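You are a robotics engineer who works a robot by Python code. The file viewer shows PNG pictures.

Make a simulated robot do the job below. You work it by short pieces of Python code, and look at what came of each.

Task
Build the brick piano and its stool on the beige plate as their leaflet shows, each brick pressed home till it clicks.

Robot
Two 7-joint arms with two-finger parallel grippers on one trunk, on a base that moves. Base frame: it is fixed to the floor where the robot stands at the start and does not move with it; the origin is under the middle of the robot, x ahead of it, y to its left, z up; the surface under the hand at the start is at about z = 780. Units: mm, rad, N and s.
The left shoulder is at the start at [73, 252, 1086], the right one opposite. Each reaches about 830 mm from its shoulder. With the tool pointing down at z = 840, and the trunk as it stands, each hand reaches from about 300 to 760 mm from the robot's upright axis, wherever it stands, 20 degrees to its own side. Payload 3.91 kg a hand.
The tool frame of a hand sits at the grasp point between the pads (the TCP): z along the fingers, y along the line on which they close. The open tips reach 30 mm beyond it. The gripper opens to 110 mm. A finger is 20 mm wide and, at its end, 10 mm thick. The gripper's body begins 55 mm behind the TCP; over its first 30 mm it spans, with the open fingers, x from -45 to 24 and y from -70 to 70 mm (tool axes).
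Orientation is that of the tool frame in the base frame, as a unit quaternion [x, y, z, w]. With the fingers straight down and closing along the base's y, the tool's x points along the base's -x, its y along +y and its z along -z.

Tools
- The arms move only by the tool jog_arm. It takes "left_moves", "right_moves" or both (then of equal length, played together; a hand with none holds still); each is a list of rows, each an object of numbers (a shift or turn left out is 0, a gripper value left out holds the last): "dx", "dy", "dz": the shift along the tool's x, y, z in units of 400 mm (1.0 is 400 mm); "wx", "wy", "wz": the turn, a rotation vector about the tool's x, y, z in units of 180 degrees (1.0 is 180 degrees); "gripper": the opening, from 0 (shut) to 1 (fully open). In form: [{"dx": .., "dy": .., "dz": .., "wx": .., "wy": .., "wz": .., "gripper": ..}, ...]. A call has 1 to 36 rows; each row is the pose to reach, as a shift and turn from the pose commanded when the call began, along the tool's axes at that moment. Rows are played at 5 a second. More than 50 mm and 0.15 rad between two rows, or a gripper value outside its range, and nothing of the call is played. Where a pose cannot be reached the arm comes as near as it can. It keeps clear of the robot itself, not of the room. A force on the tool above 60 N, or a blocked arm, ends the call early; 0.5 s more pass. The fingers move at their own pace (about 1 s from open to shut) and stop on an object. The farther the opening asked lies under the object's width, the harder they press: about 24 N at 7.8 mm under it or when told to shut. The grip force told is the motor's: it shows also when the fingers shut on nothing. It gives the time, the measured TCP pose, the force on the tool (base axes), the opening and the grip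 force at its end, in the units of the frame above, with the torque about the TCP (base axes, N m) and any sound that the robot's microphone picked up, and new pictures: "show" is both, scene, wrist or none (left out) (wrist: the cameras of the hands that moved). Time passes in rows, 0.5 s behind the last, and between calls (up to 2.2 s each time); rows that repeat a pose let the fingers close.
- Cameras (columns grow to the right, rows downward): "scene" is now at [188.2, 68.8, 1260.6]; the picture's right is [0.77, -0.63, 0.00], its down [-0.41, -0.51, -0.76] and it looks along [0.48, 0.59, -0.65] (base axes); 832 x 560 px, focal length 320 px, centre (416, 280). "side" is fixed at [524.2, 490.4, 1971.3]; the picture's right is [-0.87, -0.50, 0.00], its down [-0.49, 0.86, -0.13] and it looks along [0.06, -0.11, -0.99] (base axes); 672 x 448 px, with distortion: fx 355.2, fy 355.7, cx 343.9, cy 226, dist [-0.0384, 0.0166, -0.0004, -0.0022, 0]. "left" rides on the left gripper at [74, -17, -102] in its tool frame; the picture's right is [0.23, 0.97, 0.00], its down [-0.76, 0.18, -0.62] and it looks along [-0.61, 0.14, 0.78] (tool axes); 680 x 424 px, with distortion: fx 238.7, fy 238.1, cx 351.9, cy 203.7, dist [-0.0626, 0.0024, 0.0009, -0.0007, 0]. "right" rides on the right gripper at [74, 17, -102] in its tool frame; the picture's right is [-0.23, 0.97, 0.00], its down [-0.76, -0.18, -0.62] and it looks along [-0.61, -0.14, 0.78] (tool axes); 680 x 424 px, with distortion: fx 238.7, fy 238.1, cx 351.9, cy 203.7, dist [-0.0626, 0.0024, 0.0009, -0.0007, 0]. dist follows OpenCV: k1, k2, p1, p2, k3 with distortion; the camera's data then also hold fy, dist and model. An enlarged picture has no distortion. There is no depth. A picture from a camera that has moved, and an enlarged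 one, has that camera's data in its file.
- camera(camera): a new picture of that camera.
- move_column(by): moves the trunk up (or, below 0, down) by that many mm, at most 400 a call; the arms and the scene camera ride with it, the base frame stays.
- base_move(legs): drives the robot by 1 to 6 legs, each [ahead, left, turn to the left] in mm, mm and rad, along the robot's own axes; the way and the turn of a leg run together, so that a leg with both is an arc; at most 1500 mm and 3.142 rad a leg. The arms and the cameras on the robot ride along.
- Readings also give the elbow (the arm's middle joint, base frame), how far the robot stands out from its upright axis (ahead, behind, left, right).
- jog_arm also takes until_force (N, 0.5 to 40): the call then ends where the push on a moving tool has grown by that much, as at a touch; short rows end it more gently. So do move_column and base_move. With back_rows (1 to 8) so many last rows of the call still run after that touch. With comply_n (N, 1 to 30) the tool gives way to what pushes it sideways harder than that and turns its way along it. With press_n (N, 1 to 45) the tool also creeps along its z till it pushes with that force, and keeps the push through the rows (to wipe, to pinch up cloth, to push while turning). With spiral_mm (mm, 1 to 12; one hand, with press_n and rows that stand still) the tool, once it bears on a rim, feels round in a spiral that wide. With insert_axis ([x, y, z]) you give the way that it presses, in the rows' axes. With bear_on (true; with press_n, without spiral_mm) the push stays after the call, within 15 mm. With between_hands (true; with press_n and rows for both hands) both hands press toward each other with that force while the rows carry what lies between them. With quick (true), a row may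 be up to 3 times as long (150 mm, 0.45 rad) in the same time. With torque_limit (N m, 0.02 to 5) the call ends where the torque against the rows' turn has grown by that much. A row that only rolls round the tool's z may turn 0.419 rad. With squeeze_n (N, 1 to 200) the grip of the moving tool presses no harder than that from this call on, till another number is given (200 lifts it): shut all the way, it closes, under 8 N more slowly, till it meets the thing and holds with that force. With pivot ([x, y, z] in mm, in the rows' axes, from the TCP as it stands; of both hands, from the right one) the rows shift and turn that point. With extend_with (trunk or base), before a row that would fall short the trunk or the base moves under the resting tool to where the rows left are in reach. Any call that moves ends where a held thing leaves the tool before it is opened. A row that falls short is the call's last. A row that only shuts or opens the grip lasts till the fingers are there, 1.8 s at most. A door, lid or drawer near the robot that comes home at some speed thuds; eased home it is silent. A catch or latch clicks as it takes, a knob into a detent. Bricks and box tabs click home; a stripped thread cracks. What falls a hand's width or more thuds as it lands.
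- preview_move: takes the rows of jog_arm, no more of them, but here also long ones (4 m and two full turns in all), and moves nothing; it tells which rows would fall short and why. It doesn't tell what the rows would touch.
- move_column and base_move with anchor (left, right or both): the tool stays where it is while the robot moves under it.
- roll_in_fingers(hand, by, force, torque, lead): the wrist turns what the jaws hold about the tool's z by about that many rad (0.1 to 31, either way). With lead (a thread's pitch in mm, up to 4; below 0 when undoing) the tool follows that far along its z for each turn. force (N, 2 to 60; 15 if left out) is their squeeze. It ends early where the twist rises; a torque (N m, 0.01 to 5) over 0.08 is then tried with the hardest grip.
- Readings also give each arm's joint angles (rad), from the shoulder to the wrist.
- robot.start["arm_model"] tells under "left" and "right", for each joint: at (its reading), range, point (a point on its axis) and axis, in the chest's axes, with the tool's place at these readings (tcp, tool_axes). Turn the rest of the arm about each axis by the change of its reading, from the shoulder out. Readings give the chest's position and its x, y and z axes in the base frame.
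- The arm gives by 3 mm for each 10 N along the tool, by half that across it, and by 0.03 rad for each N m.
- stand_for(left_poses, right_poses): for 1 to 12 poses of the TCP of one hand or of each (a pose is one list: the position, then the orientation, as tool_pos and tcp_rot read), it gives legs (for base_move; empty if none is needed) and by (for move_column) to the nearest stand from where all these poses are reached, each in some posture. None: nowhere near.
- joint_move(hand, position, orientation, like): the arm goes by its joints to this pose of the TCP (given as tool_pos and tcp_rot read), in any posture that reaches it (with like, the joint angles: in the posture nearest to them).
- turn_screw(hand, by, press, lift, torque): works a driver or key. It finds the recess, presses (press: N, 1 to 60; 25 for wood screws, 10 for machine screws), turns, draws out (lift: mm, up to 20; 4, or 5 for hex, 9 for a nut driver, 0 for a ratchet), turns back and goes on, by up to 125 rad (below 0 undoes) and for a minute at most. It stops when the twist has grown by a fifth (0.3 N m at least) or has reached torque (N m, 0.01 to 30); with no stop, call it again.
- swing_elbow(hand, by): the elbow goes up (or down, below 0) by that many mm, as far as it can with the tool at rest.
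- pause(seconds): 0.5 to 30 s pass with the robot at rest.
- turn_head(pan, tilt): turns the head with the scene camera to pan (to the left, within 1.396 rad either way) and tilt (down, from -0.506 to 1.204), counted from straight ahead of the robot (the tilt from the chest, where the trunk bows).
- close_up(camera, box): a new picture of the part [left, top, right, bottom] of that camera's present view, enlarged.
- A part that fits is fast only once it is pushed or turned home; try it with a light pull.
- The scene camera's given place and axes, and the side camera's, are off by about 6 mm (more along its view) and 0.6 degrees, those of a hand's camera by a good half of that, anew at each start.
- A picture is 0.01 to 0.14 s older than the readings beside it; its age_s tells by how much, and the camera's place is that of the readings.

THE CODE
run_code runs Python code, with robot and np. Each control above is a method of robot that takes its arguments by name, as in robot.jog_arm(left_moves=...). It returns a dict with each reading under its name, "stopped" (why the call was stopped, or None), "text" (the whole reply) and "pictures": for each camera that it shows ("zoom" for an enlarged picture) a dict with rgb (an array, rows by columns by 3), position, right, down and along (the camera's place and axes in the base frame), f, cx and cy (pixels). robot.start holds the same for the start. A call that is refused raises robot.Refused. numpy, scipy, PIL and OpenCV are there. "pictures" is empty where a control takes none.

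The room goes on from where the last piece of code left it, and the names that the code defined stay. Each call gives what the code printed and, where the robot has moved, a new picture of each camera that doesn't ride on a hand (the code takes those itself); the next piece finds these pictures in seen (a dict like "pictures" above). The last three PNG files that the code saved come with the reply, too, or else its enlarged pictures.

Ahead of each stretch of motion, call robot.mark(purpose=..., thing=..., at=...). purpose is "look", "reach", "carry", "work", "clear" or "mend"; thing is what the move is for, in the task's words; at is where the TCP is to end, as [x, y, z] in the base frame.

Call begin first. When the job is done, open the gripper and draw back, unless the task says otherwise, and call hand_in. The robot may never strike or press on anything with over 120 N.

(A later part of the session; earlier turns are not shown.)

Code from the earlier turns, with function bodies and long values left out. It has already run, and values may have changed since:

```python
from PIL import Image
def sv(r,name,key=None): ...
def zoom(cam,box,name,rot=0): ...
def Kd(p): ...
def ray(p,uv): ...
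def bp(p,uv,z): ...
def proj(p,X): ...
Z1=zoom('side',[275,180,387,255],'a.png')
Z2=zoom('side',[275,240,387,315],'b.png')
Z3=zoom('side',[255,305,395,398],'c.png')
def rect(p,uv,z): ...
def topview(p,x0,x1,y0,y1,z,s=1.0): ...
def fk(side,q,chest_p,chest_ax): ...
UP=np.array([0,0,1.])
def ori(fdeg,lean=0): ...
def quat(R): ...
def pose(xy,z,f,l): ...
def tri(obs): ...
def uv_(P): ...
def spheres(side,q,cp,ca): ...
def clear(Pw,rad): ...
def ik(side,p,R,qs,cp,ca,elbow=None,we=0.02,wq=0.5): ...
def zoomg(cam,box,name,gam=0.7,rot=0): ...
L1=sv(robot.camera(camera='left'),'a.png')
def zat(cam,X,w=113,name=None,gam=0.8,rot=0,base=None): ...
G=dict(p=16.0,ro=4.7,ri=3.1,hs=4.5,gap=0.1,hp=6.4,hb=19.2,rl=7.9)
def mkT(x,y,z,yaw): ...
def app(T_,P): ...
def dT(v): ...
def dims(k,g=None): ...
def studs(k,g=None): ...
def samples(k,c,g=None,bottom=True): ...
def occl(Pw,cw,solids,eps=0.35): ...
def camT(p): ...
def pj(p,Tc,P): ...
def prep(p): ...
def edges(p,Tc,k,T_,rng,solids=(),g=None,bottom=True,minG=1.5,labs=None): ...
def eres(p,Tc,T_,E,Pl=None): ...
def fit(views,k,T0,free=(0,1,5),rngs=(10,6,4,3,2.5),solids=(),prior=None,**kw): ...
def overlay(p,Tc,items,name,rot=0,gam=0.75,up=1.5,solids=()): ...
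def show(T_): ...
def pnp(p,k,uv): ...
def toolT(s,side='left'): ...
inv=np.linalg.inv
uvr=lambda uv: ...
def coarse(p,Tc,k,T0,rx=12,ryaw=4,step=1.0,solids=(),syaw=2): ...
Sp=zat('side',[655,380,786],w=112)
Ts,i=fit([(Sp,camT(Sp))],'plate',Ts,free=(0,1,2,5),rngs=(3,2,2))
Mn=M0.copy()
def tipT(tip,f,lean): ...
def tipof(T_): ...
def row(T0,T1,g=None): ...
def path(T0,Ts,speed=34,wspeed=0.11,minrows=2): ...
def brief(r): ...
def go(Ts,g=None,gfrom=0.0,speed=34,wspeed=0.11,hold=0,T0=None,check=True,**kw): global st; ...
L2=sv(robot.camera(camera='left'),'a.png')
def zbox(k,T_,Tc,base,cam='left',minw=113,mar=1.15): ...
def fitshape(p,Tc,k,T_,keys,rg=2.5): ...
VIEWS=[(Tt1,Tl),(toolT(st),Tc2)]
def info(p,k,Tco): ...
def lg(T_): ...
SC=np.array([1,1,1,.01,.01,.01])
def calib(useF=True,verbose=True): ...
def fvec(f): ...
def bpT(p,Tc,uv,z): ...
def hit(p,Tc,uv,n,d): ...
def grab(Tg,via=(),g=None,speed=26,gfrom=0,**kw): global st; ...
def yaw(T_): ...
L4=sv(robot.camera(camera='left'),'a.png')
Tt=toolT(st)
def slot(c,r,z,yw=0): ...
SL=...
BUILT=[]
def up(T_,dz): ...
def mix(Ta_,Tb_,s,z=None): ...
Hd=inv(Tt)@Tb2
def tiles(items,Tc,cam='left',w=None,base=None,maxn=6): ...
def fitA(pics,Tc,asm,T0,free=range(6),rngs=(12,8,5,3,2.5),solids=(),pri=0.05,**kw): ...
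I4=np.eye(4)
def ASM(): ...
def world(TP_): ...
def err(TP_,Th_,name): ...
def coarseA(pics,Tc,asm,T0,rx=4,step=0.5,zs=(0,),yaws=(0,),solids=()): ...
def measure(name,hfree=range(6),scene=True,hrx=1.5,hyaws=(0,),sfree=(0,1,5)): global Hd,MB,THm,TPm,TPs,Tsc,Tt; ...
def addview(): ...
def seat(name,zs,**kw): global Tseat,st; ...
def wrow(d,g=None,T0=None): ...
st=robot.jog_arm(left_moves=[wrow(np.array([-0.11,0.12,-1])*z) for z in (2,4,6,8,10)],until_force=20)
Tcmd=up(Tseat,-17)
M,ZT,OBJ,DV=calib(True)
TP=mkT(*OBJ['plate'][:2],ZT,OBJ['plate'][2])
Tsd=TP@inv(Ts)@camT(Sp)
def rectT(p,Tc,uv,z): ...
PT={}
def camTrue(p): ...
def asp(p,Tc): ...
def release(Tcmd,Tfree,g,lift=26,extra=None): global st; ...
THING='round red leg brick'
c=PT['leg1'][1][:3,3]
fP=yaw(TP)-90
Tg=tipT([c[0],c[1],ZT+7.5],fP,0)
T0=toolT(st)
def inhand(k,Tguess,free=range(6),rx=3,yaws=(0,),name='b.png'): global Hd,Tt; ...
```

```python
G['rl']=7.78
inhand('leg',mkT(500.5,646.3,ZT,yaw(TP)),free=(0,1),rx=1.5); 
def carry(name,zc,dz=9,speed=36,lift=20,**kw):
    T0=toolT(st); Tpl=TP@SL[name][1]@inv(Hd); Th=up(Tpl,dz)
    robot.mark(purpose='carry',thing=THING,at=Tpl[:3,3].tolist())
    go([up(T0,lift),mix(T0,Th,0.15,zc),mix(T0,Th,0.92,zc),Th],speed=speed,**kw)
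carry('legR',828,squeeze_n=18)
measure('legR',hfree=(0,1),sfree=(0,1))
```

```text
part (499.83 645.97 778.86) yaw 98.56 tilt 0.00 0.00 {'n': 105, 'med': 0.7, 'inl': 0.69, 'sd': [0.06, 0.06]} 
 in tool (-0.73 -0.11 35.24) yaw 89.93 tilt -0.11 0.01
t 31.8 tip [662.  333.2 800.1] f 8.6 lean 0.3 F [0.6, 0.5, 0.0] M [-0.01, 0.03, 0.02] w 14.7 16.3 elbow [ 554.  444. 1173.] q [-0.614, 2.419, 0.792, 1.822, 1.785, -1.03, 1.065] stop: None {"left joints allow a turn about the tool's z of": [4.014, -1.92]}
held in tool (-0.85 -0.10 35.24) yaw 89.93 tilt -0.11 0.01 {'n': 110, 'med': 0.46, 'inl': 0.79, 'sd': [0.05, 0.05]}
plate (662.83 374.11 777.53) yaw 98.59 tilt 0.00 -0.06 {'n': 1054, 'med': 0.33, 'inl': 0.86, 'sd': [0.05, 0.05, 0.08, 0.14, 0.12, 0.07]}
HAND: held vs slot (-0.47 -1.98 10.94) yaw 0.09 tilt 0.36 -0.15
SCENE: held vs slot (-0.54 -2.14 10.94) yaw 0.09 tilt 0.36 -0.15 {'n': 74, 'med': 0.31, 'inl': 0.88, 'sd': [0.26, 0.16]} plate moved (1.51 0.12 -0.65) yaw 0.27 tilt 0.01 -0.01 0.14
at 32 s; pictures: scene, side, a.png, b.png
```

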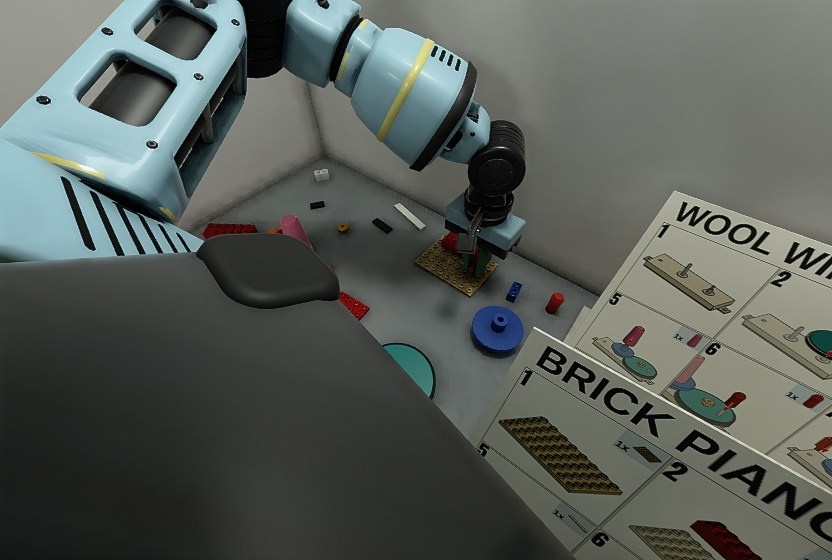

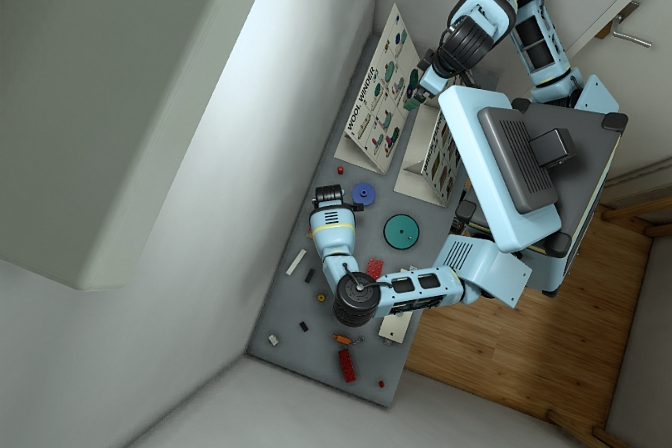

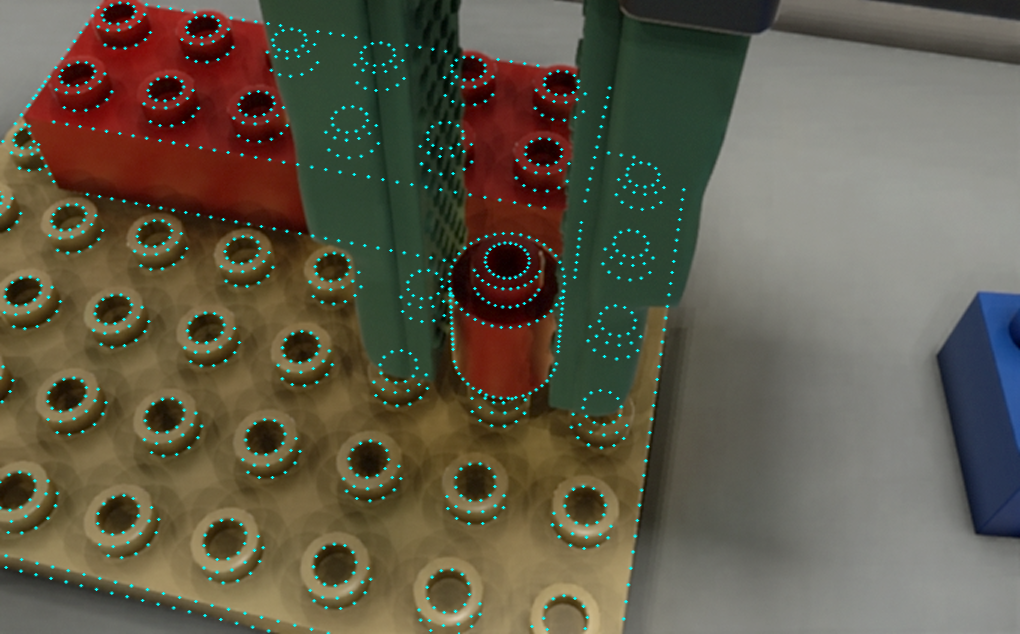

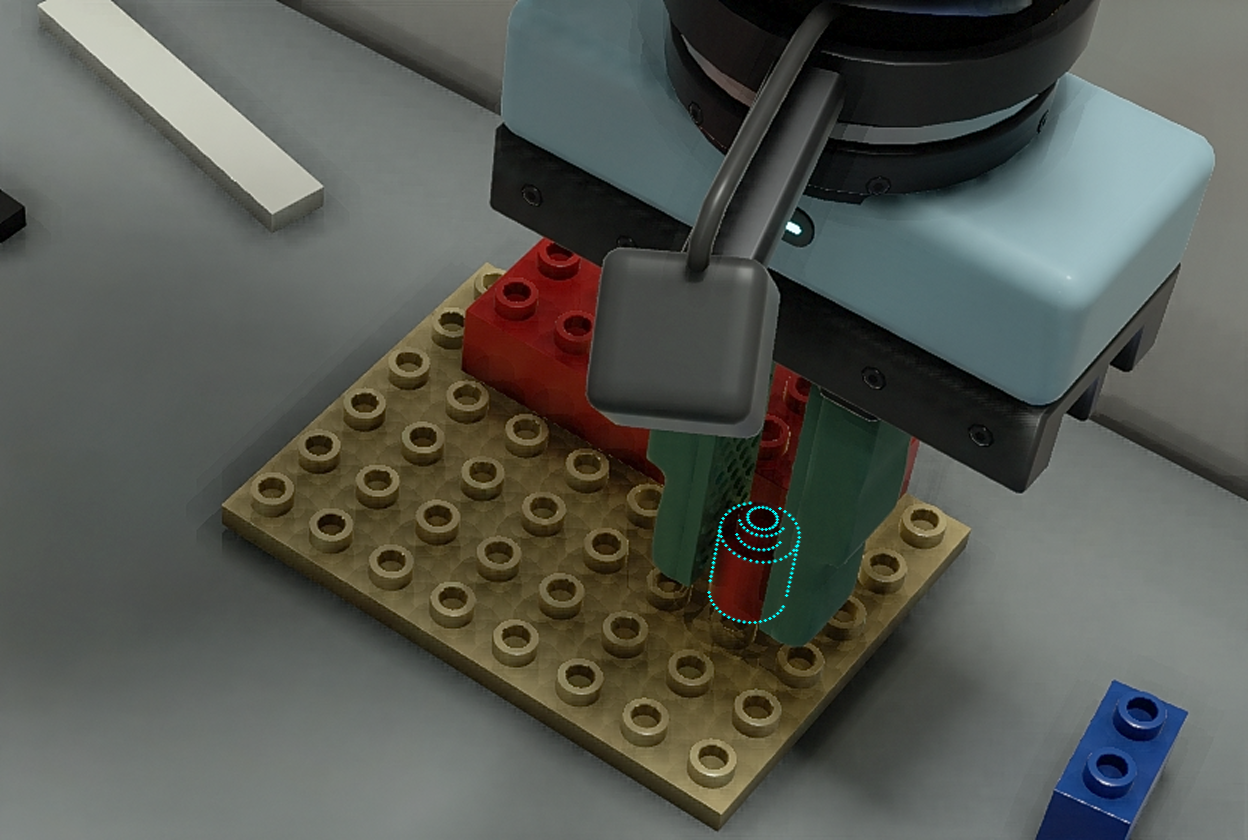

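```python
addview()
def seat(name,zs,**kw):
    global st,Tseat,Tcmd
    Tseat=TPm@SL[name][1]@inv(Hd); T0=Tt
    robot.mark(purpose='work',thing=THING,at=Tseat[:3,3].tolist())
    def P_(z):
        T_=up(Tseat,z)
        if z<2: T_[:3,3]+=np.array([-0.06,0.07,0])*(2-z)
        return T_
    st=robot.jog_arm(left_moves=[row(T0,P_(z)) for z in zs],**kw); brief(st); Tcmd=P_(zs[-1])
    print('tool vs seat',show(inv(TPm@SL[name][1])@toolT(st)@Hd))
seat('legR',[7,5.5,3.5,1,-1.5,-4,-6.5],until_force=20)
measure('legR',hfree=(0,1),scene=False)
```

```text
t 33.7 tip [658.1 334.3 790.7] f 8.6 lean 0.1 F [-1.6, 1.5, 14.5] M [-0.04, 0.04, -0.01] w 14.7 16.4 elbow [ 556.  453. 1155.] q [-0.681, 2.388, 0.859, 1.822, 1.726, -1.066, 1.084] stop: None {"left joints allow a turn about the tool's z of": [4.014, -1.92]}
tool vs seat (1.21 1.78 1.54) yaw 0.09 tilt -0.00 0.06
held in tool (-2.52 0.77 35.24) yaw 89.93 tilt -0.11 0.01 {'n': 91, 'med': 1.18, 'inl': 0.42, 'sd': [0.09, 0.1]}
plate (661.63 373.96 778.94) yaw 98.64 tilt -0.12 0.07 {'n': 988, 'med': 0.34, 'inl': 0.85, 'sd': [0.05, 0.05, 0.08, 0.13, 0.12, 0.07]}
HAND: held vs slot (2.08 -1.05 0.20) yaw 0.04 tilt 0.12 -0.07
at 34 s; pictures: scene, side, a.png
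```

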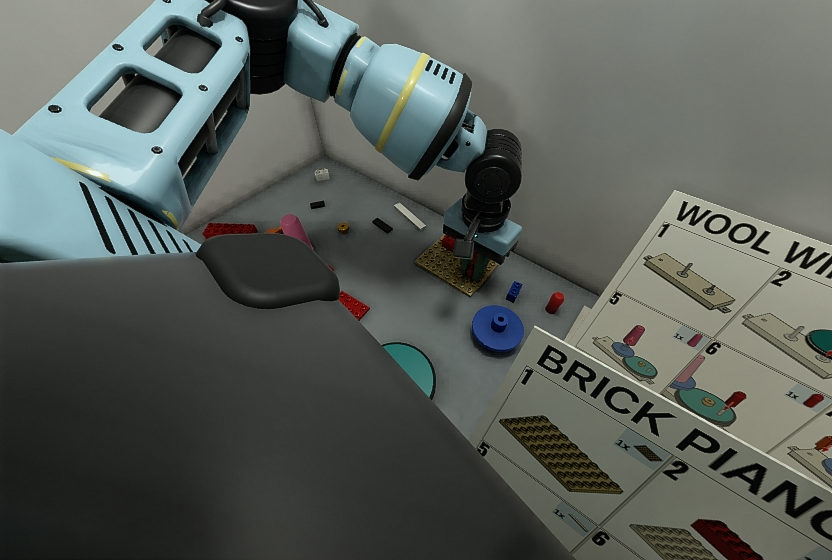

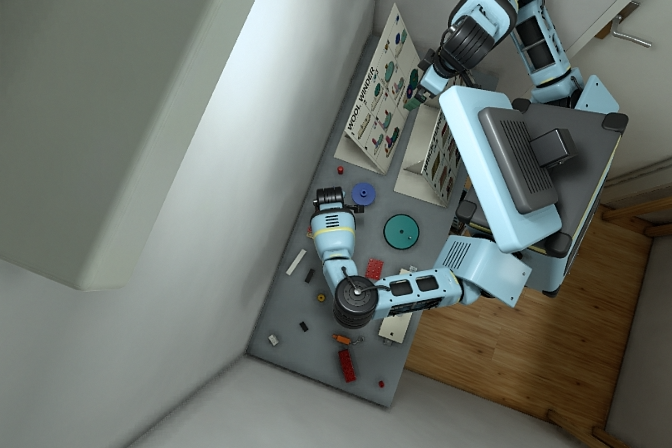

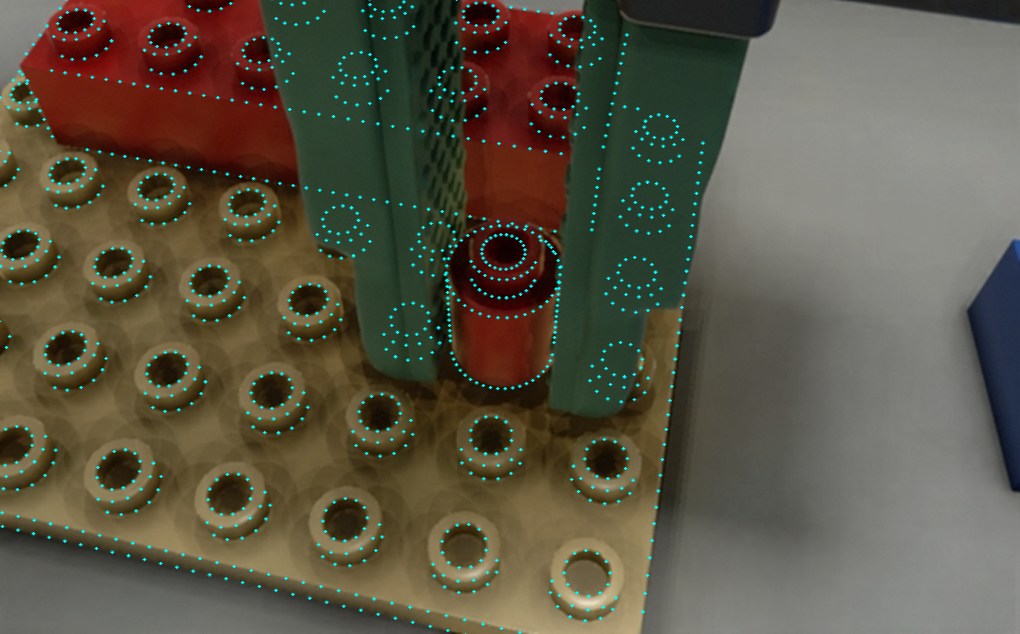

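```python
Tt=toolT(st); Tc=Tt@M; base=list(robot.camera(camera='left')['pictures'].values())[0]
Hd0=Hd.copy(); Hd0[:3,3]=[-0.85,-0.1,35.24]
pz=zbox('leg',Tt@Hd0,Tc,base); Image.fromarray((255*(pz['rgb']/255.)**.6).astype(np.uint8)).rotate(180).resize((1360,848),Image.BICUBIC).save('a.png')
for z0 in (35.24,33.5,32):
    H_=Hd0.copy(); H_[2,3]=z0
    T_=coarseA([pz],Tc,[('leg',I4)],Tt@H_,rx=2.5,step=.25); T_,i=fitA([pz],Tc,[('leg',I4)],T_,free=(0,1,2),rngs=(5,4,3,3)); print(show(inv(Tt)@T_@np.diag([1,-1,-1,1.])),i,err(TPm,T_,'legR'))
overlay(pz,Tc,[('leg',T_)],'b.png',180)
ps=robot.close_up(camera='scene',box=[400,220,539,314])['pictures']['zoom']
Image.fromarray((255*(ps['rgb']/255.)**.6).astype(np.uint8)[150:450,250:650]).resize((1200,900),Image.BICUBIC).save('c.png')
```

```text
(-0.86 -0.06 31.47) yaw 89.93 tilt -0.11 0.01 {'n': 109, 'med': 0.46, 'inl': 0.74, 'sd': [0.09, 0.32, 0.47]} (1.24 0.61 3.97) yaw 0.04 tilt 0.12 -0.07
(-0.86 -0.06 31.47) yaw 89.93 tilt -0.11 0.01 {'n': 109, 'med': 0.46, 'inl': 0.74, 'sd': [0.09, 0.32, 0.47]} (1.24 0.61 3.97) yaw 0.04 tilt 0.12 -0.07
(-0.86 -0.06 31.47) yaw 89.93 tilt -0.11 0.01 {'n': 109, 'med': 0.46, 'inl': 0.74, 'sd': [0.09, 0.32, 0.47]} (1.24 0.61 3.97) yaw 0.04 tilt 0.12 -0.07
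at 34 s; pictures: a.png, b.png, c.png
```

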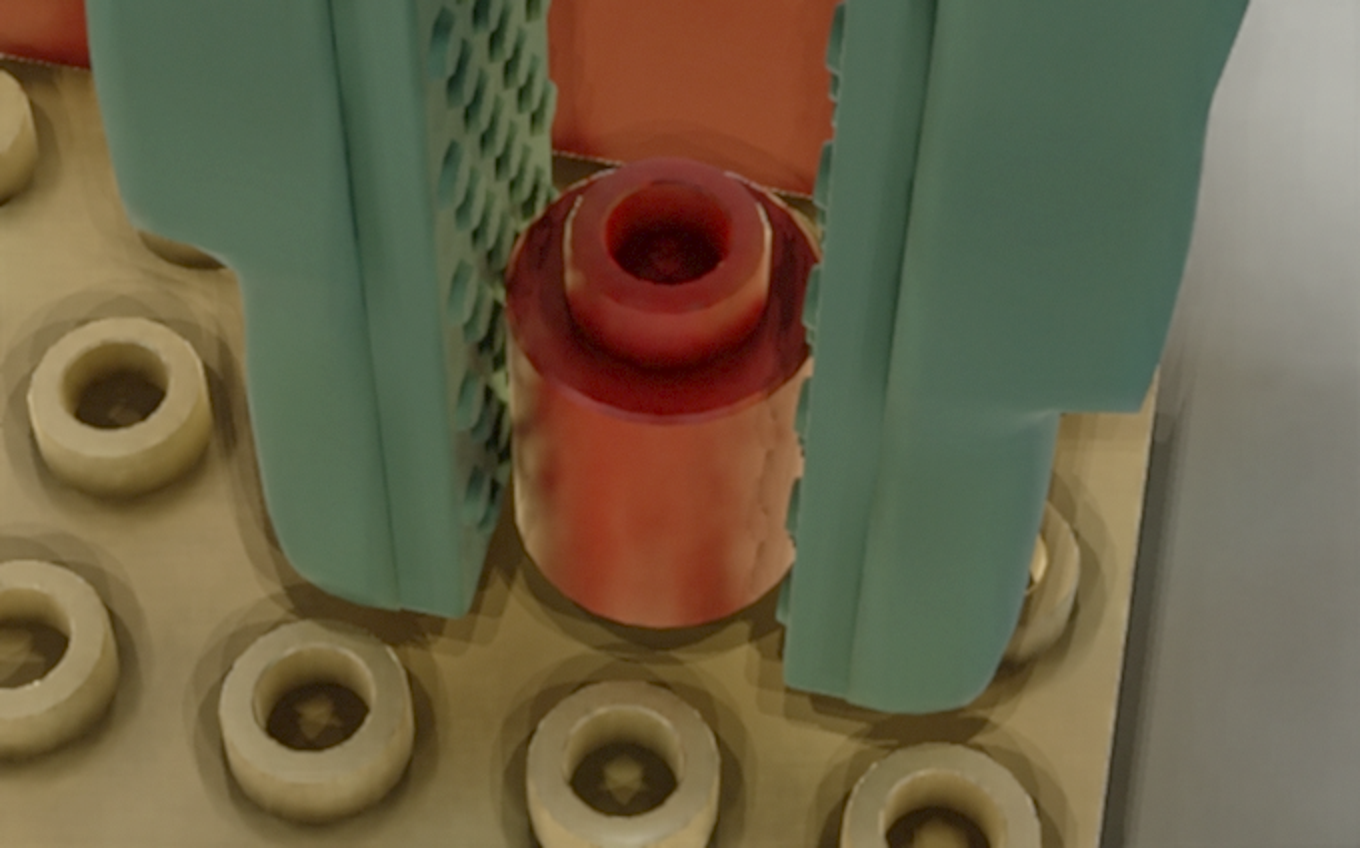

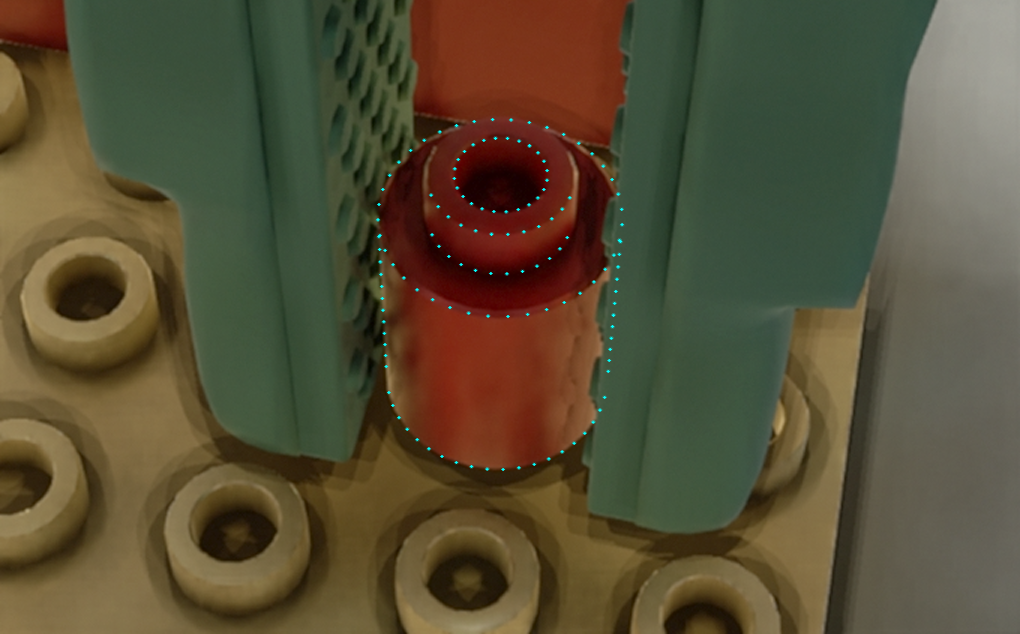

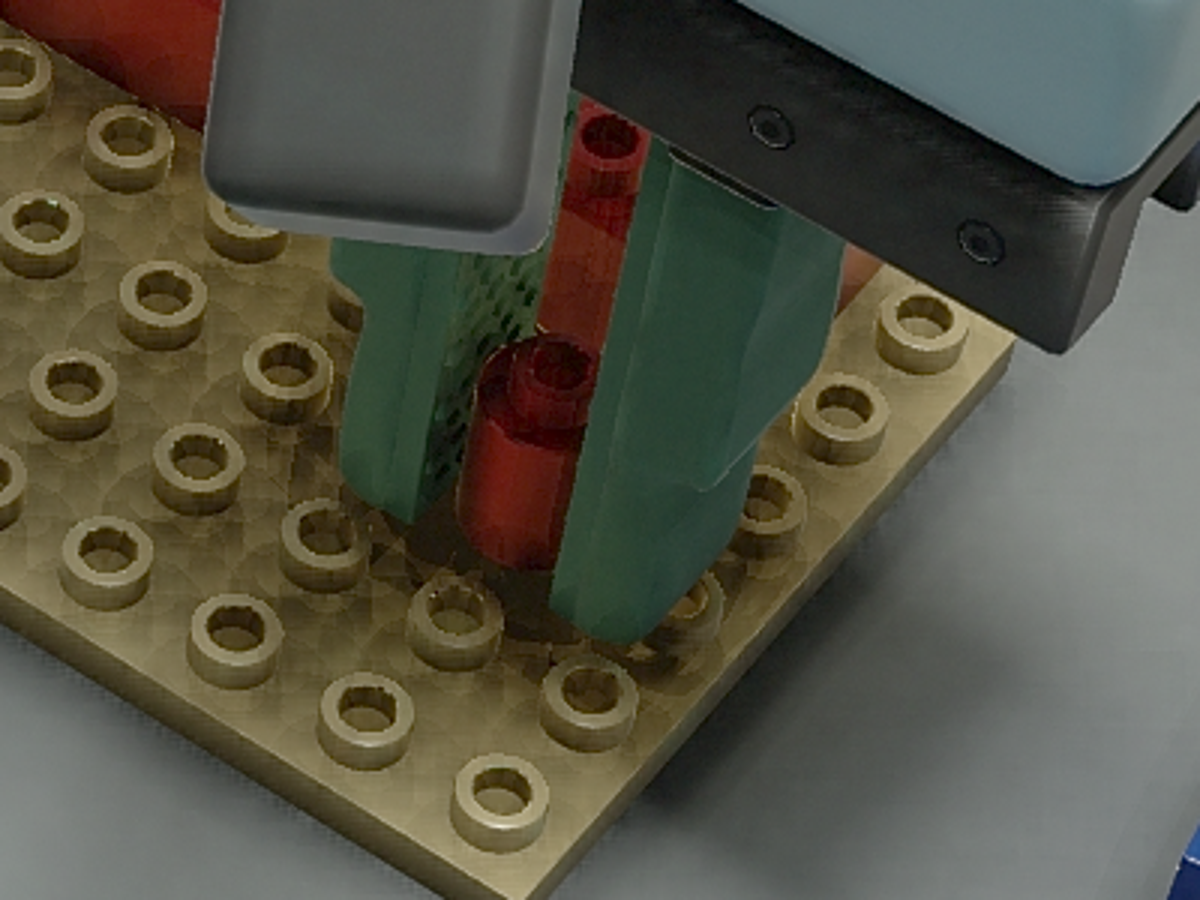

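```python
Hd=inv(Tt)@T_
ex,ey=TP[:3,0],TP[:3,1]
T1=up(Tseat,1.6); T1[:3,3]+=-0.57*ex-0.2*ey
robot.mark(purpose='mend',thing=THING,at=T1[:3,3].tolist())
Tm=up(Tseat,1.0)
st=robot.jog_arm(left_moves=[row(Tcmd,Tm),row(Tcmd,T1)],squeeze_n=200); brief(st); Tcmd=T1
measure('legR',hfree=(0,1),scene=False)
```

```text
t 34.5 tip [659.7 334.5 791.7] f 8.6 lean 0.3 F [0.0, 0.6, 0.0] M [0.0, 0.02, 0.02] w 14.7 15.2 elbow [ 553.  448. 1155.] q [-0.675, 2.391, 0.859, 1.82, 1.733, -1.072, 1.082] stop: None {"left joints allow a turn about the tool's z of": [4.014, -1.92]}
held in tool (-0.86 -0.05 31.47) yaw 89.93 tilt -0.11 0.01 {'n': 112, 'med': 0.41, 'inl': 0.82, 'sd': [0.04, 0.05]}
plate (662.53 374.77 778.42) yaw 98.63 tilt 0.00 0.10 {'n': 992, 'med': 0.34, 'inl': 0.86, 'sd': [0.05, 0.05, 0.08, 0.13, 0.12, 0.07]}
HAND: held vs slot (0.51 0.04 5.40) yaw 0.05 tilt -0.02 0.13
at 34 s; pictures: scene, side, a.png
```

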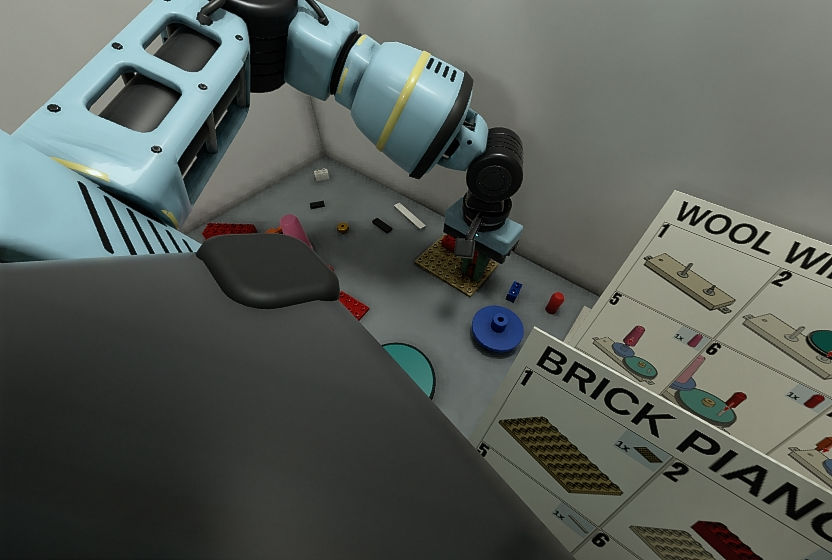

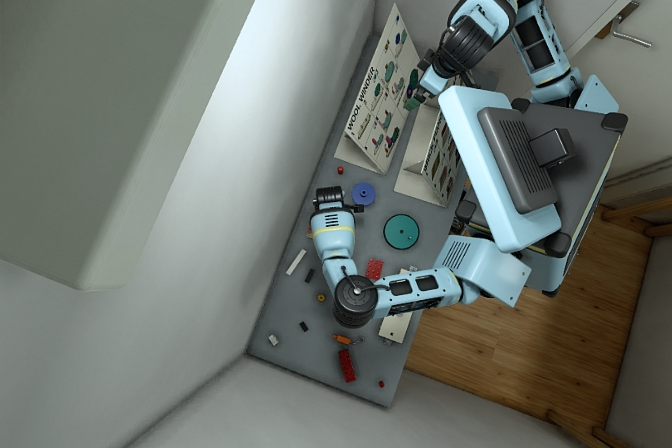

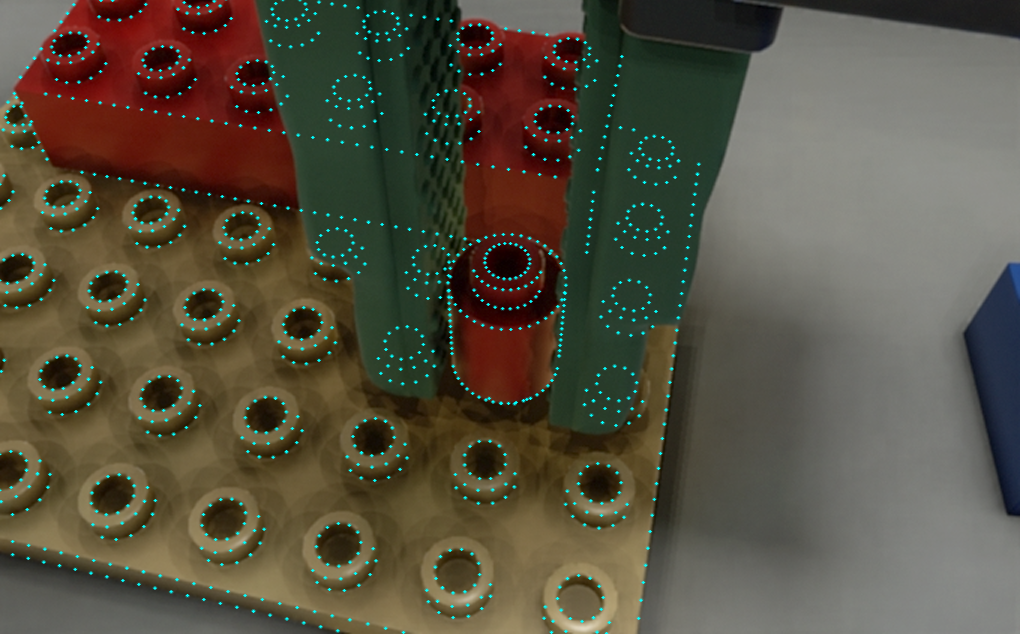

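```python
robot.mark(purpose='work',thing=THING,at=(toolT(st)[:3,3]-[0,0,3]).tolist())
ds=[-0.5*ex+UP*z for z in (-0.2,-1.2,-2.2,-3.2,-4.2)]
st=robot.jog_arm(left_moves=[wrow(d,0) for d in ds],until_force=7); brief(st); Tcmd[:3,3]+=ds[-1]
measure('legR',hfree=(0,1,2),scene=False)
```

```text
t 35.7 tip [659.3 333.  790.1] f 8.6 lean 0.1 F [-0.9, 1.8, 4.8] M [-0.05, -0.01, 0.04] w 14.7 16.5 elbow [ 556.  450. 1153.] q [-0.681, 2.396, 0.857, 1.819, 1.731, -1.066, 1.086] stop: None {"left joints allow a turn about the tool's z of": [4.014, -1.92]}
held in tool (-0.83 -0.06 31.43) yaw 89.93 tilt -0.11 0.01 {'n': 111, 'med': 0.42, 'inl': 0.82, 'sd': [0.08, 0.31, 0.45]}
plate (661.98 374.33 778.23) yaw 98.62 tilt 0.03 0.04 {'n': 989, 'med': 0.33, 'inl': 0.87, 'sd': [0.05, 0.05, 0.08, 0.13, 0.11, 0.07]}
HAND: held vs slot (-0.53 -0.01 4.00) yaw 0.05 tilt 0.07 0.08
at 36 s; pictures: scene, side, a.png
```

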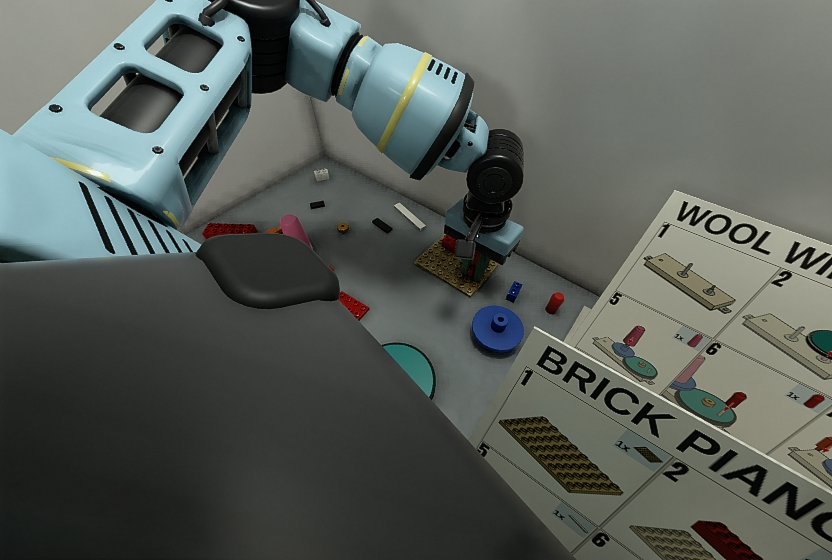

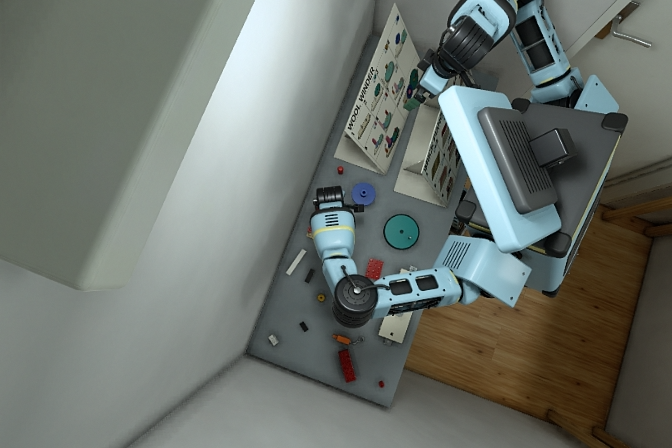

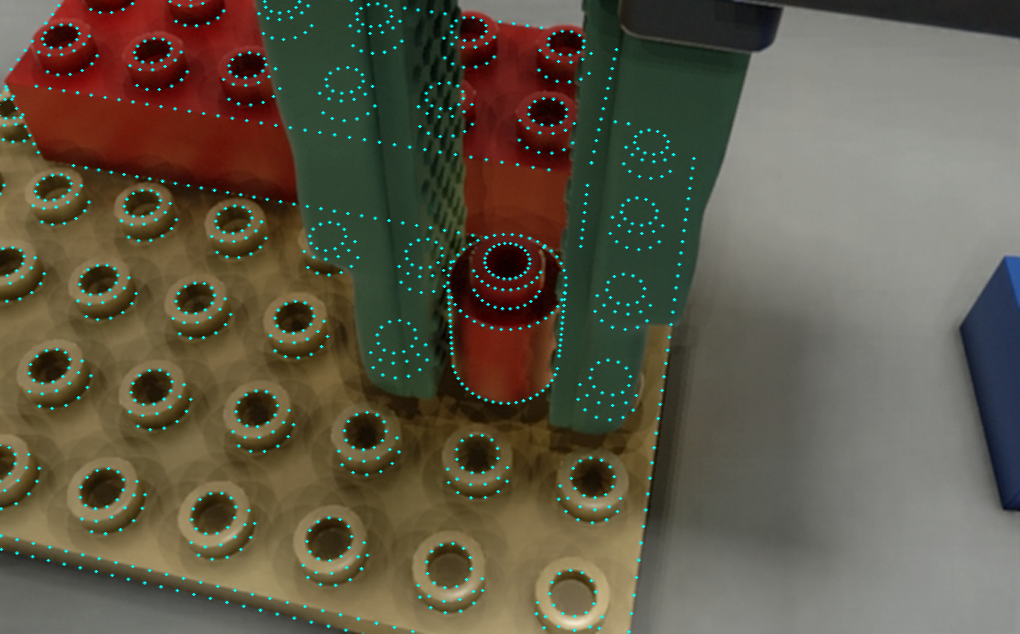

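```python
Tleg=THm.copy(); TPl=TPm.copy()
robot.mark(purpose='mend',thing=THING,at=(toolT(st)[:3,3]+[0,0,6.5]).tolist())
d0=UP*2.2+0.4*ex
st=robot.jog_arm(left_moves=[wrow(d0),wrow(d0,22),wrow(d0+UP*6.5,22)],squeeze_n=30); brief(st)
Hd=inv(toolT(st))@Tleg
measure('legR',hfree=(0,1,2),scene=False,hrx=2.5)
```

```text
t 37.1 tip [660.5 333.1 797. ] f 8.6 lean 0.2 F [0.4, 0.2, 0.0] M [-0.03, 0.02, 0.02] w 22.0 0.1 elbow [ 556.  452. 1158.] q [-0.665, 2.391, 0.86, 1.822, 1.744, -1.079, 1.079] stop: None {"left joints allow a turn about the tool's z of": [4.014, -1.92]}
held in tool (-0.11 -0.75 38.55) yaw 89.93 tilt -0.12 -0.11 {'n': 128, 'med': 0.52, 'inl': 0.78, 'sd': [0.08, 0.31, 0.51]}
plate (662.64 373.10 777.94) yaw 98.72 tilt -0.02 0.17 {'n': 1039, 'med': 0.38, 'inl': 0.85, 'sd': [0.05, 0.05, 0.08, 0.14, 0.12, 0.07]}
HAND: held vs slot (0.03 0.15 4.09) yaw -0.04 tilt 0.13 -0.04
at 37 s; pictures: scene, side, a.png
```

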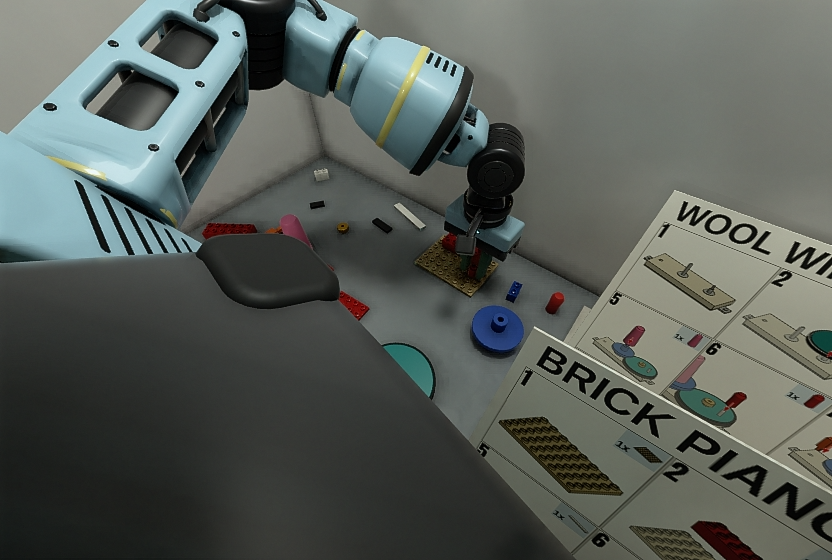

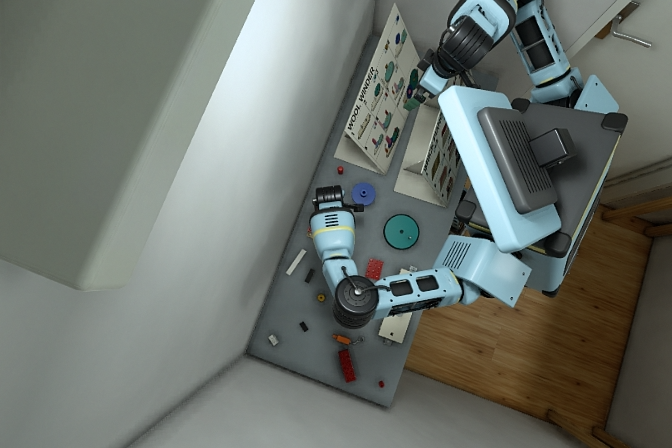

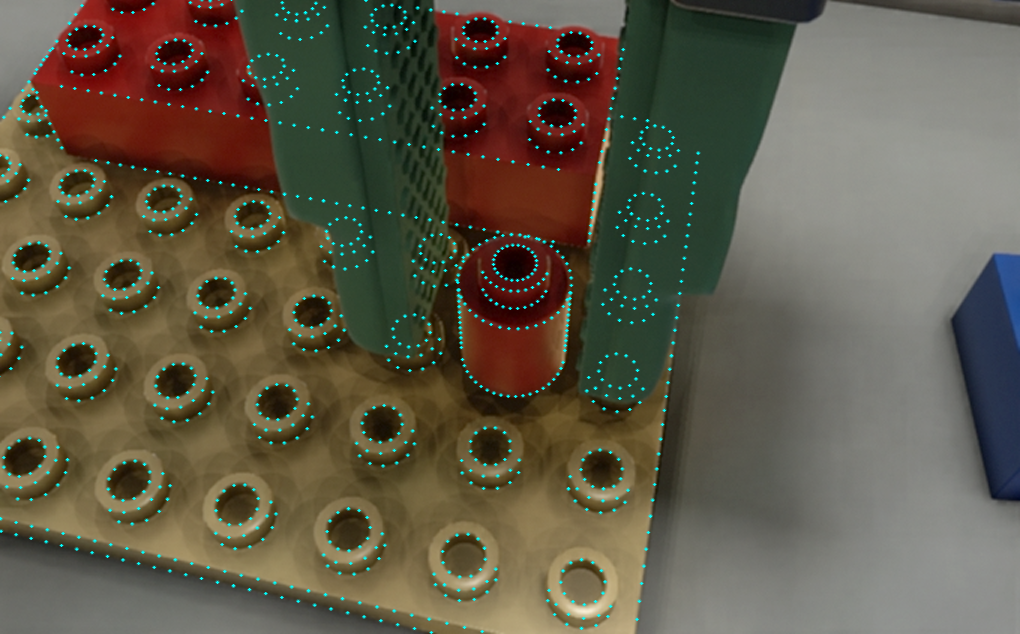

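```python
robot.mark(purpose='work',thing=THING,at=(toolT(st)[:3,3]-[0,0,4]).tolist())
Tfree=toolT(st); Tfree[:3,3]+=-0.5*ex
st=robot.jog_arm(left_moves=[wrow(-0.5*ex),wrow(-0.5*ex,0)],squeeze_n=30); brief(st)
CMP=np.array([-0.07,0.08,-1])
st=robot.jog_arm(left_moves=[wrow(CMP*z) for z in (2,4,6,8,10)],until_force=18); brief(st); Tcmd=Tfree.copy(); Tcmd[:3,3]+=CMP*10
measure('legR',hfree=(0,1,2),scene=False,hrx=2.5)
```

```text
t 37.8 tip [659.7 332.6 797.1] f 8.6 lean 0.3 F [0.7, 0.3, 0.8] M [-0.01, 0.0, 0.0] w 14.4 24.2 elbow [ 553.  450. 1160.] q [-0.665, 2.391, 0.86, 1.826, 1.742, -1.077, 1.082] stop: None {"left joints allow a turn about the tool's z of": [4.014, -1.92]}
t 39.1 tip [658.7 333.8 793.9] f 8.5 lean 0.2 F [-1.5, 1.8, 14.5] M [0.04, 0.04, 0.0] w 14.3 23.6 elbow [ 556.  448. 1154.] q [-0.672, 2.393, 0.855, 1.822, 1.731, -1.065, 1.084] stop: None {"left joints allow a turn about the tool's z of": [4.014, -1.92], 'heard': 'click'}
held in tool (-0.65 -0.15 38.09) yaw 89.93 tilt -0.12 -0.11 {'n': 107, 'med': 0.55, 'inl': 0.65, 'sd': [0.12, 0.42, 0.65]}
plate (661.40 374.67 779.27) yaw 98.41 tilt -0.05 -0.04 {'n': 989, 'med': 0.35, 'inl': 0.87, 'sd': [0.05, 0.05, 0.08, 0.13, 0.12, 0.07]}
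HAND: held vs slot (-0.18 -0.06 0.19) yaw 0.15 tilt 0.19 -0.29
at 39 s; pictures: scene, side, a.png
```

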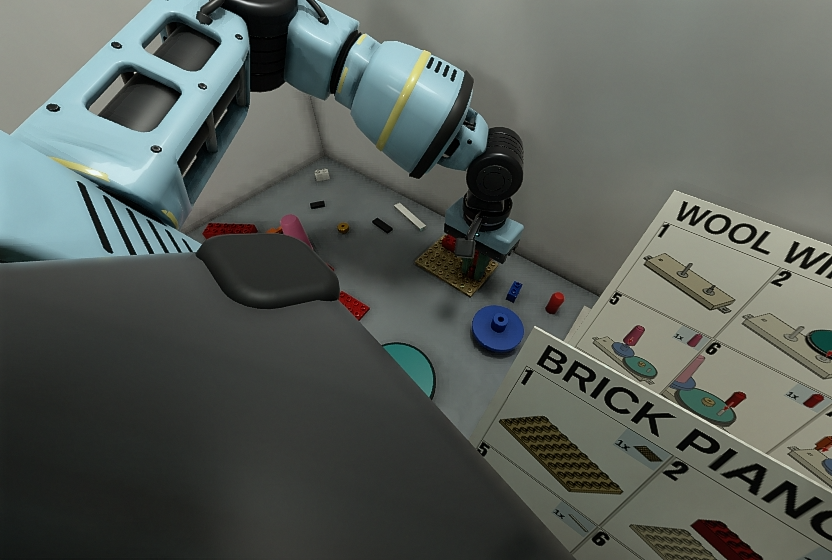

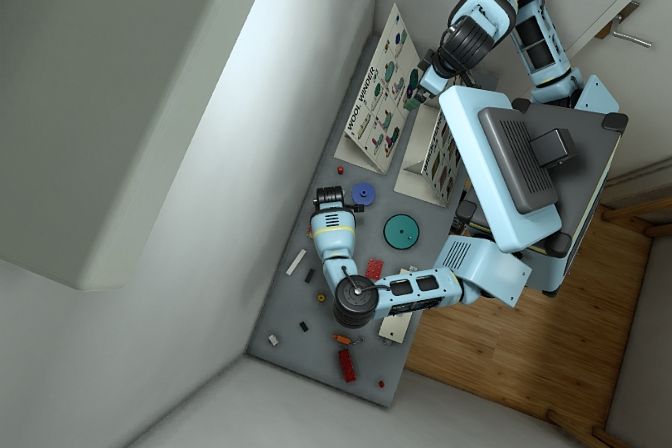

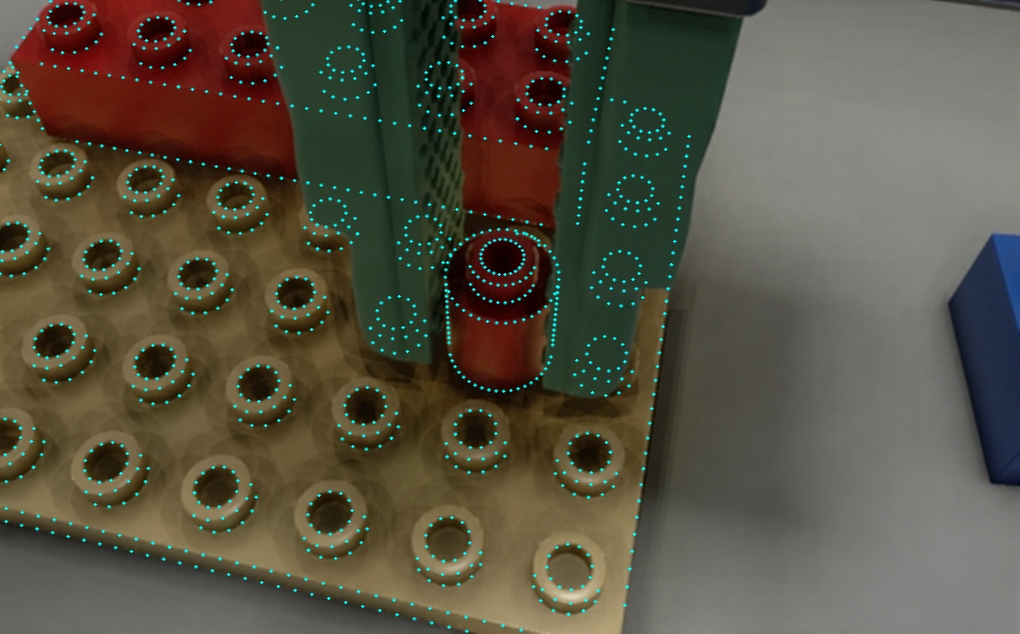

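```python
BUILT.append('legR')
def simq(q,poses):
    cp,ca=st['chest position'],st['chest axes']; out=[]; q=np.array(q,float)
    for T_ in poses:
        q,e=ik('left',T_[:3,3],T_[:3,:3],q,cp,ca,wq=1.0); out.append((q,e))
    return out
def report(q,poses,every=2):
    cp,ca=st['chest position'],st['chest axes']
    for j,(q_,e) in enumerate(simq(q,poses)):
        if j%every==0 or j==len(poses)-1:
            Pw,rad,tcp,Rt=spheres('left',q_,cp,ca); Q=uv_(Pw[:8]); tb=(np.hypot(np.maximum(300-Q[:,0],0),np.maximum(Q[:,2]-779,0))-rad[:8]).min()
            print(j,q_.round(2),round(e,1),'elbow',Q[3].round(),'wrist',Q[7].round(),'arm-table',round(tb))
T0=tipT([693.5,378.4,821.1],-81.4,0); Tg=tipT([500.3,647.9,786.4],8.56,0)
report([-0.597,2.372,0.805,1.681,1.861,-1.107,-0.7],path(T0,[mix(T0,Tg,0.2,835),mix(T0,Tg,0.93,830),up(Tg,20),Tg],36,.115)[0],5)
c=PT['leg2'][1][:3,3]; T0=up(toolT(st),25); Tg=tipT([c[0],c[1],ZT+9],90,4)
via=[tipT([600,400,880],20,0),tipT([440,580,905],50,2),tipT([285,705,885],84,4),up(Tg,30)]
poses=path(T0,via+[Tg],40,.115)[0]; report(st['left_joint angles'],poses)
print(robot.preview_move(left_moves=[row(Tcmd,T_) for T_ in [T0]+poses])['text'])
print('left table edge',uv_(bpT(Z3,Tsd,[(2,244),(500,440)],ZT)), uv_(bpT(Z3,Tsd,[(2,254),(488,446)],ZT)))
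```

```text
0 [-0.59  2.35  0.79  1.7   1.85 -1.1  -0.67] 0.0 elbow [ 541.  464. 1174.] wrist [ 742.  269. 1043.] arm-table 196
5 [-0.4   2.06  0.65  1.87  1.76 -1.17 -0.28] 0.0 elbow [ 472.  540. 1169.] wrist [ 696.  361. 1055.] arm-table 208
10 [-0.19  1.68  0.57  1.93  1.59 -1.39  0.04] 0.0 elbow [ 381.  599. 1109.] wrist [ 649.  456. 1054.] arm-table 207
15 [-0.17  1.29  0.75  1.88  1.38 -1.66  0.22] 0.0 elbow [ 298.  610. 1017.] wrist [ 601.  554. 1038.] arm-table 160
17 [-0.18  1.28  0.68  1.86  1.35 -1.57  0.25] 0.0 elbow [ 294.  609. 1012.] wrist [ 598.  559. 1006.] arm-table 155
0 [-0.59  2.34  0.86  1.88  1.77 -1.13  1.1 ] 0.0 elbow [ 539.  467. 1175.] wrist [ 697.  233. 1050.] arm-table 203
2 [-0.43  2.16  0.83  2.01  1.78 -1.25  1.18] 0.0 elbow [ 493.  517. 1184.] wrist [ 668.  280. 1092.] arm-table 245
4 [-0.29  1.92  0.79  2.14  1.72 -1.39  1.26] 0.0 elbow [ 434.  568. 1159.] wrist [ 632.  336. 1109.] arm-table 256
6 [-0.18  1.61  0.82  2.22  1.63 -1.63  1.29] 0.0 elbow [ 365.  605. 1097.] wrist [ 592.  397. 1118.] arm-table 240
8 [-0.16  1.31  0.97  2.26  1.54 -1.89  1.25] 0.0 elbow [ 300.  611. 1027.] wrist [ 550.  459. 1124.] arm-table 170
10 [-0.3   1.11  1.22  2.25  1.49 -2.    1.19] 0.0 elbow [240. 603. 995.] wrist [ 506.  515. 1125.] arm-table 146
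12 [-0.48  0.93  1.43  2.22  1.44 -2.    1.15] 0.0 elbow [176. 588. 990.] wrist [ 455.  568. 1120.] arm-table 167
14 [-0.53  0.79  1.52  2.15  1.37 -2.    1.11] 0.0 elbow [133. 567. 981.] wrist [ 408.  616. 1111.] arm-table 184
16 [-0.54  0.69  1.5   2.04  1.27 -1.92  1.04] 0.0 elbow [107. 549. 972.] wrist [ 374.  658. 1081.] arm-table 186
18 [-0.51  0.62  1.35  1.97  1.16 -1.78  1.01] 0.0 elbow [ 96. 533. 954.] wrist [ 363.  673. 1019.] arm-table 151
19 [-0.51  0.61  1.32  1.96  1.14 -1.76  1.  ] 0.0 elbow [ 95. 531. 950.] wrist [ 363.  673. 1007.] arm-table 144
every row is in reach
left table edge [[780.3265 748.3687 778.8629]
 [417.8696 750.938  778.8629]] [[777.8689 754.4682 778.8629]
 [424.1557 757.3258 778.8629]]
at 39 s; pictures: scene, side
```

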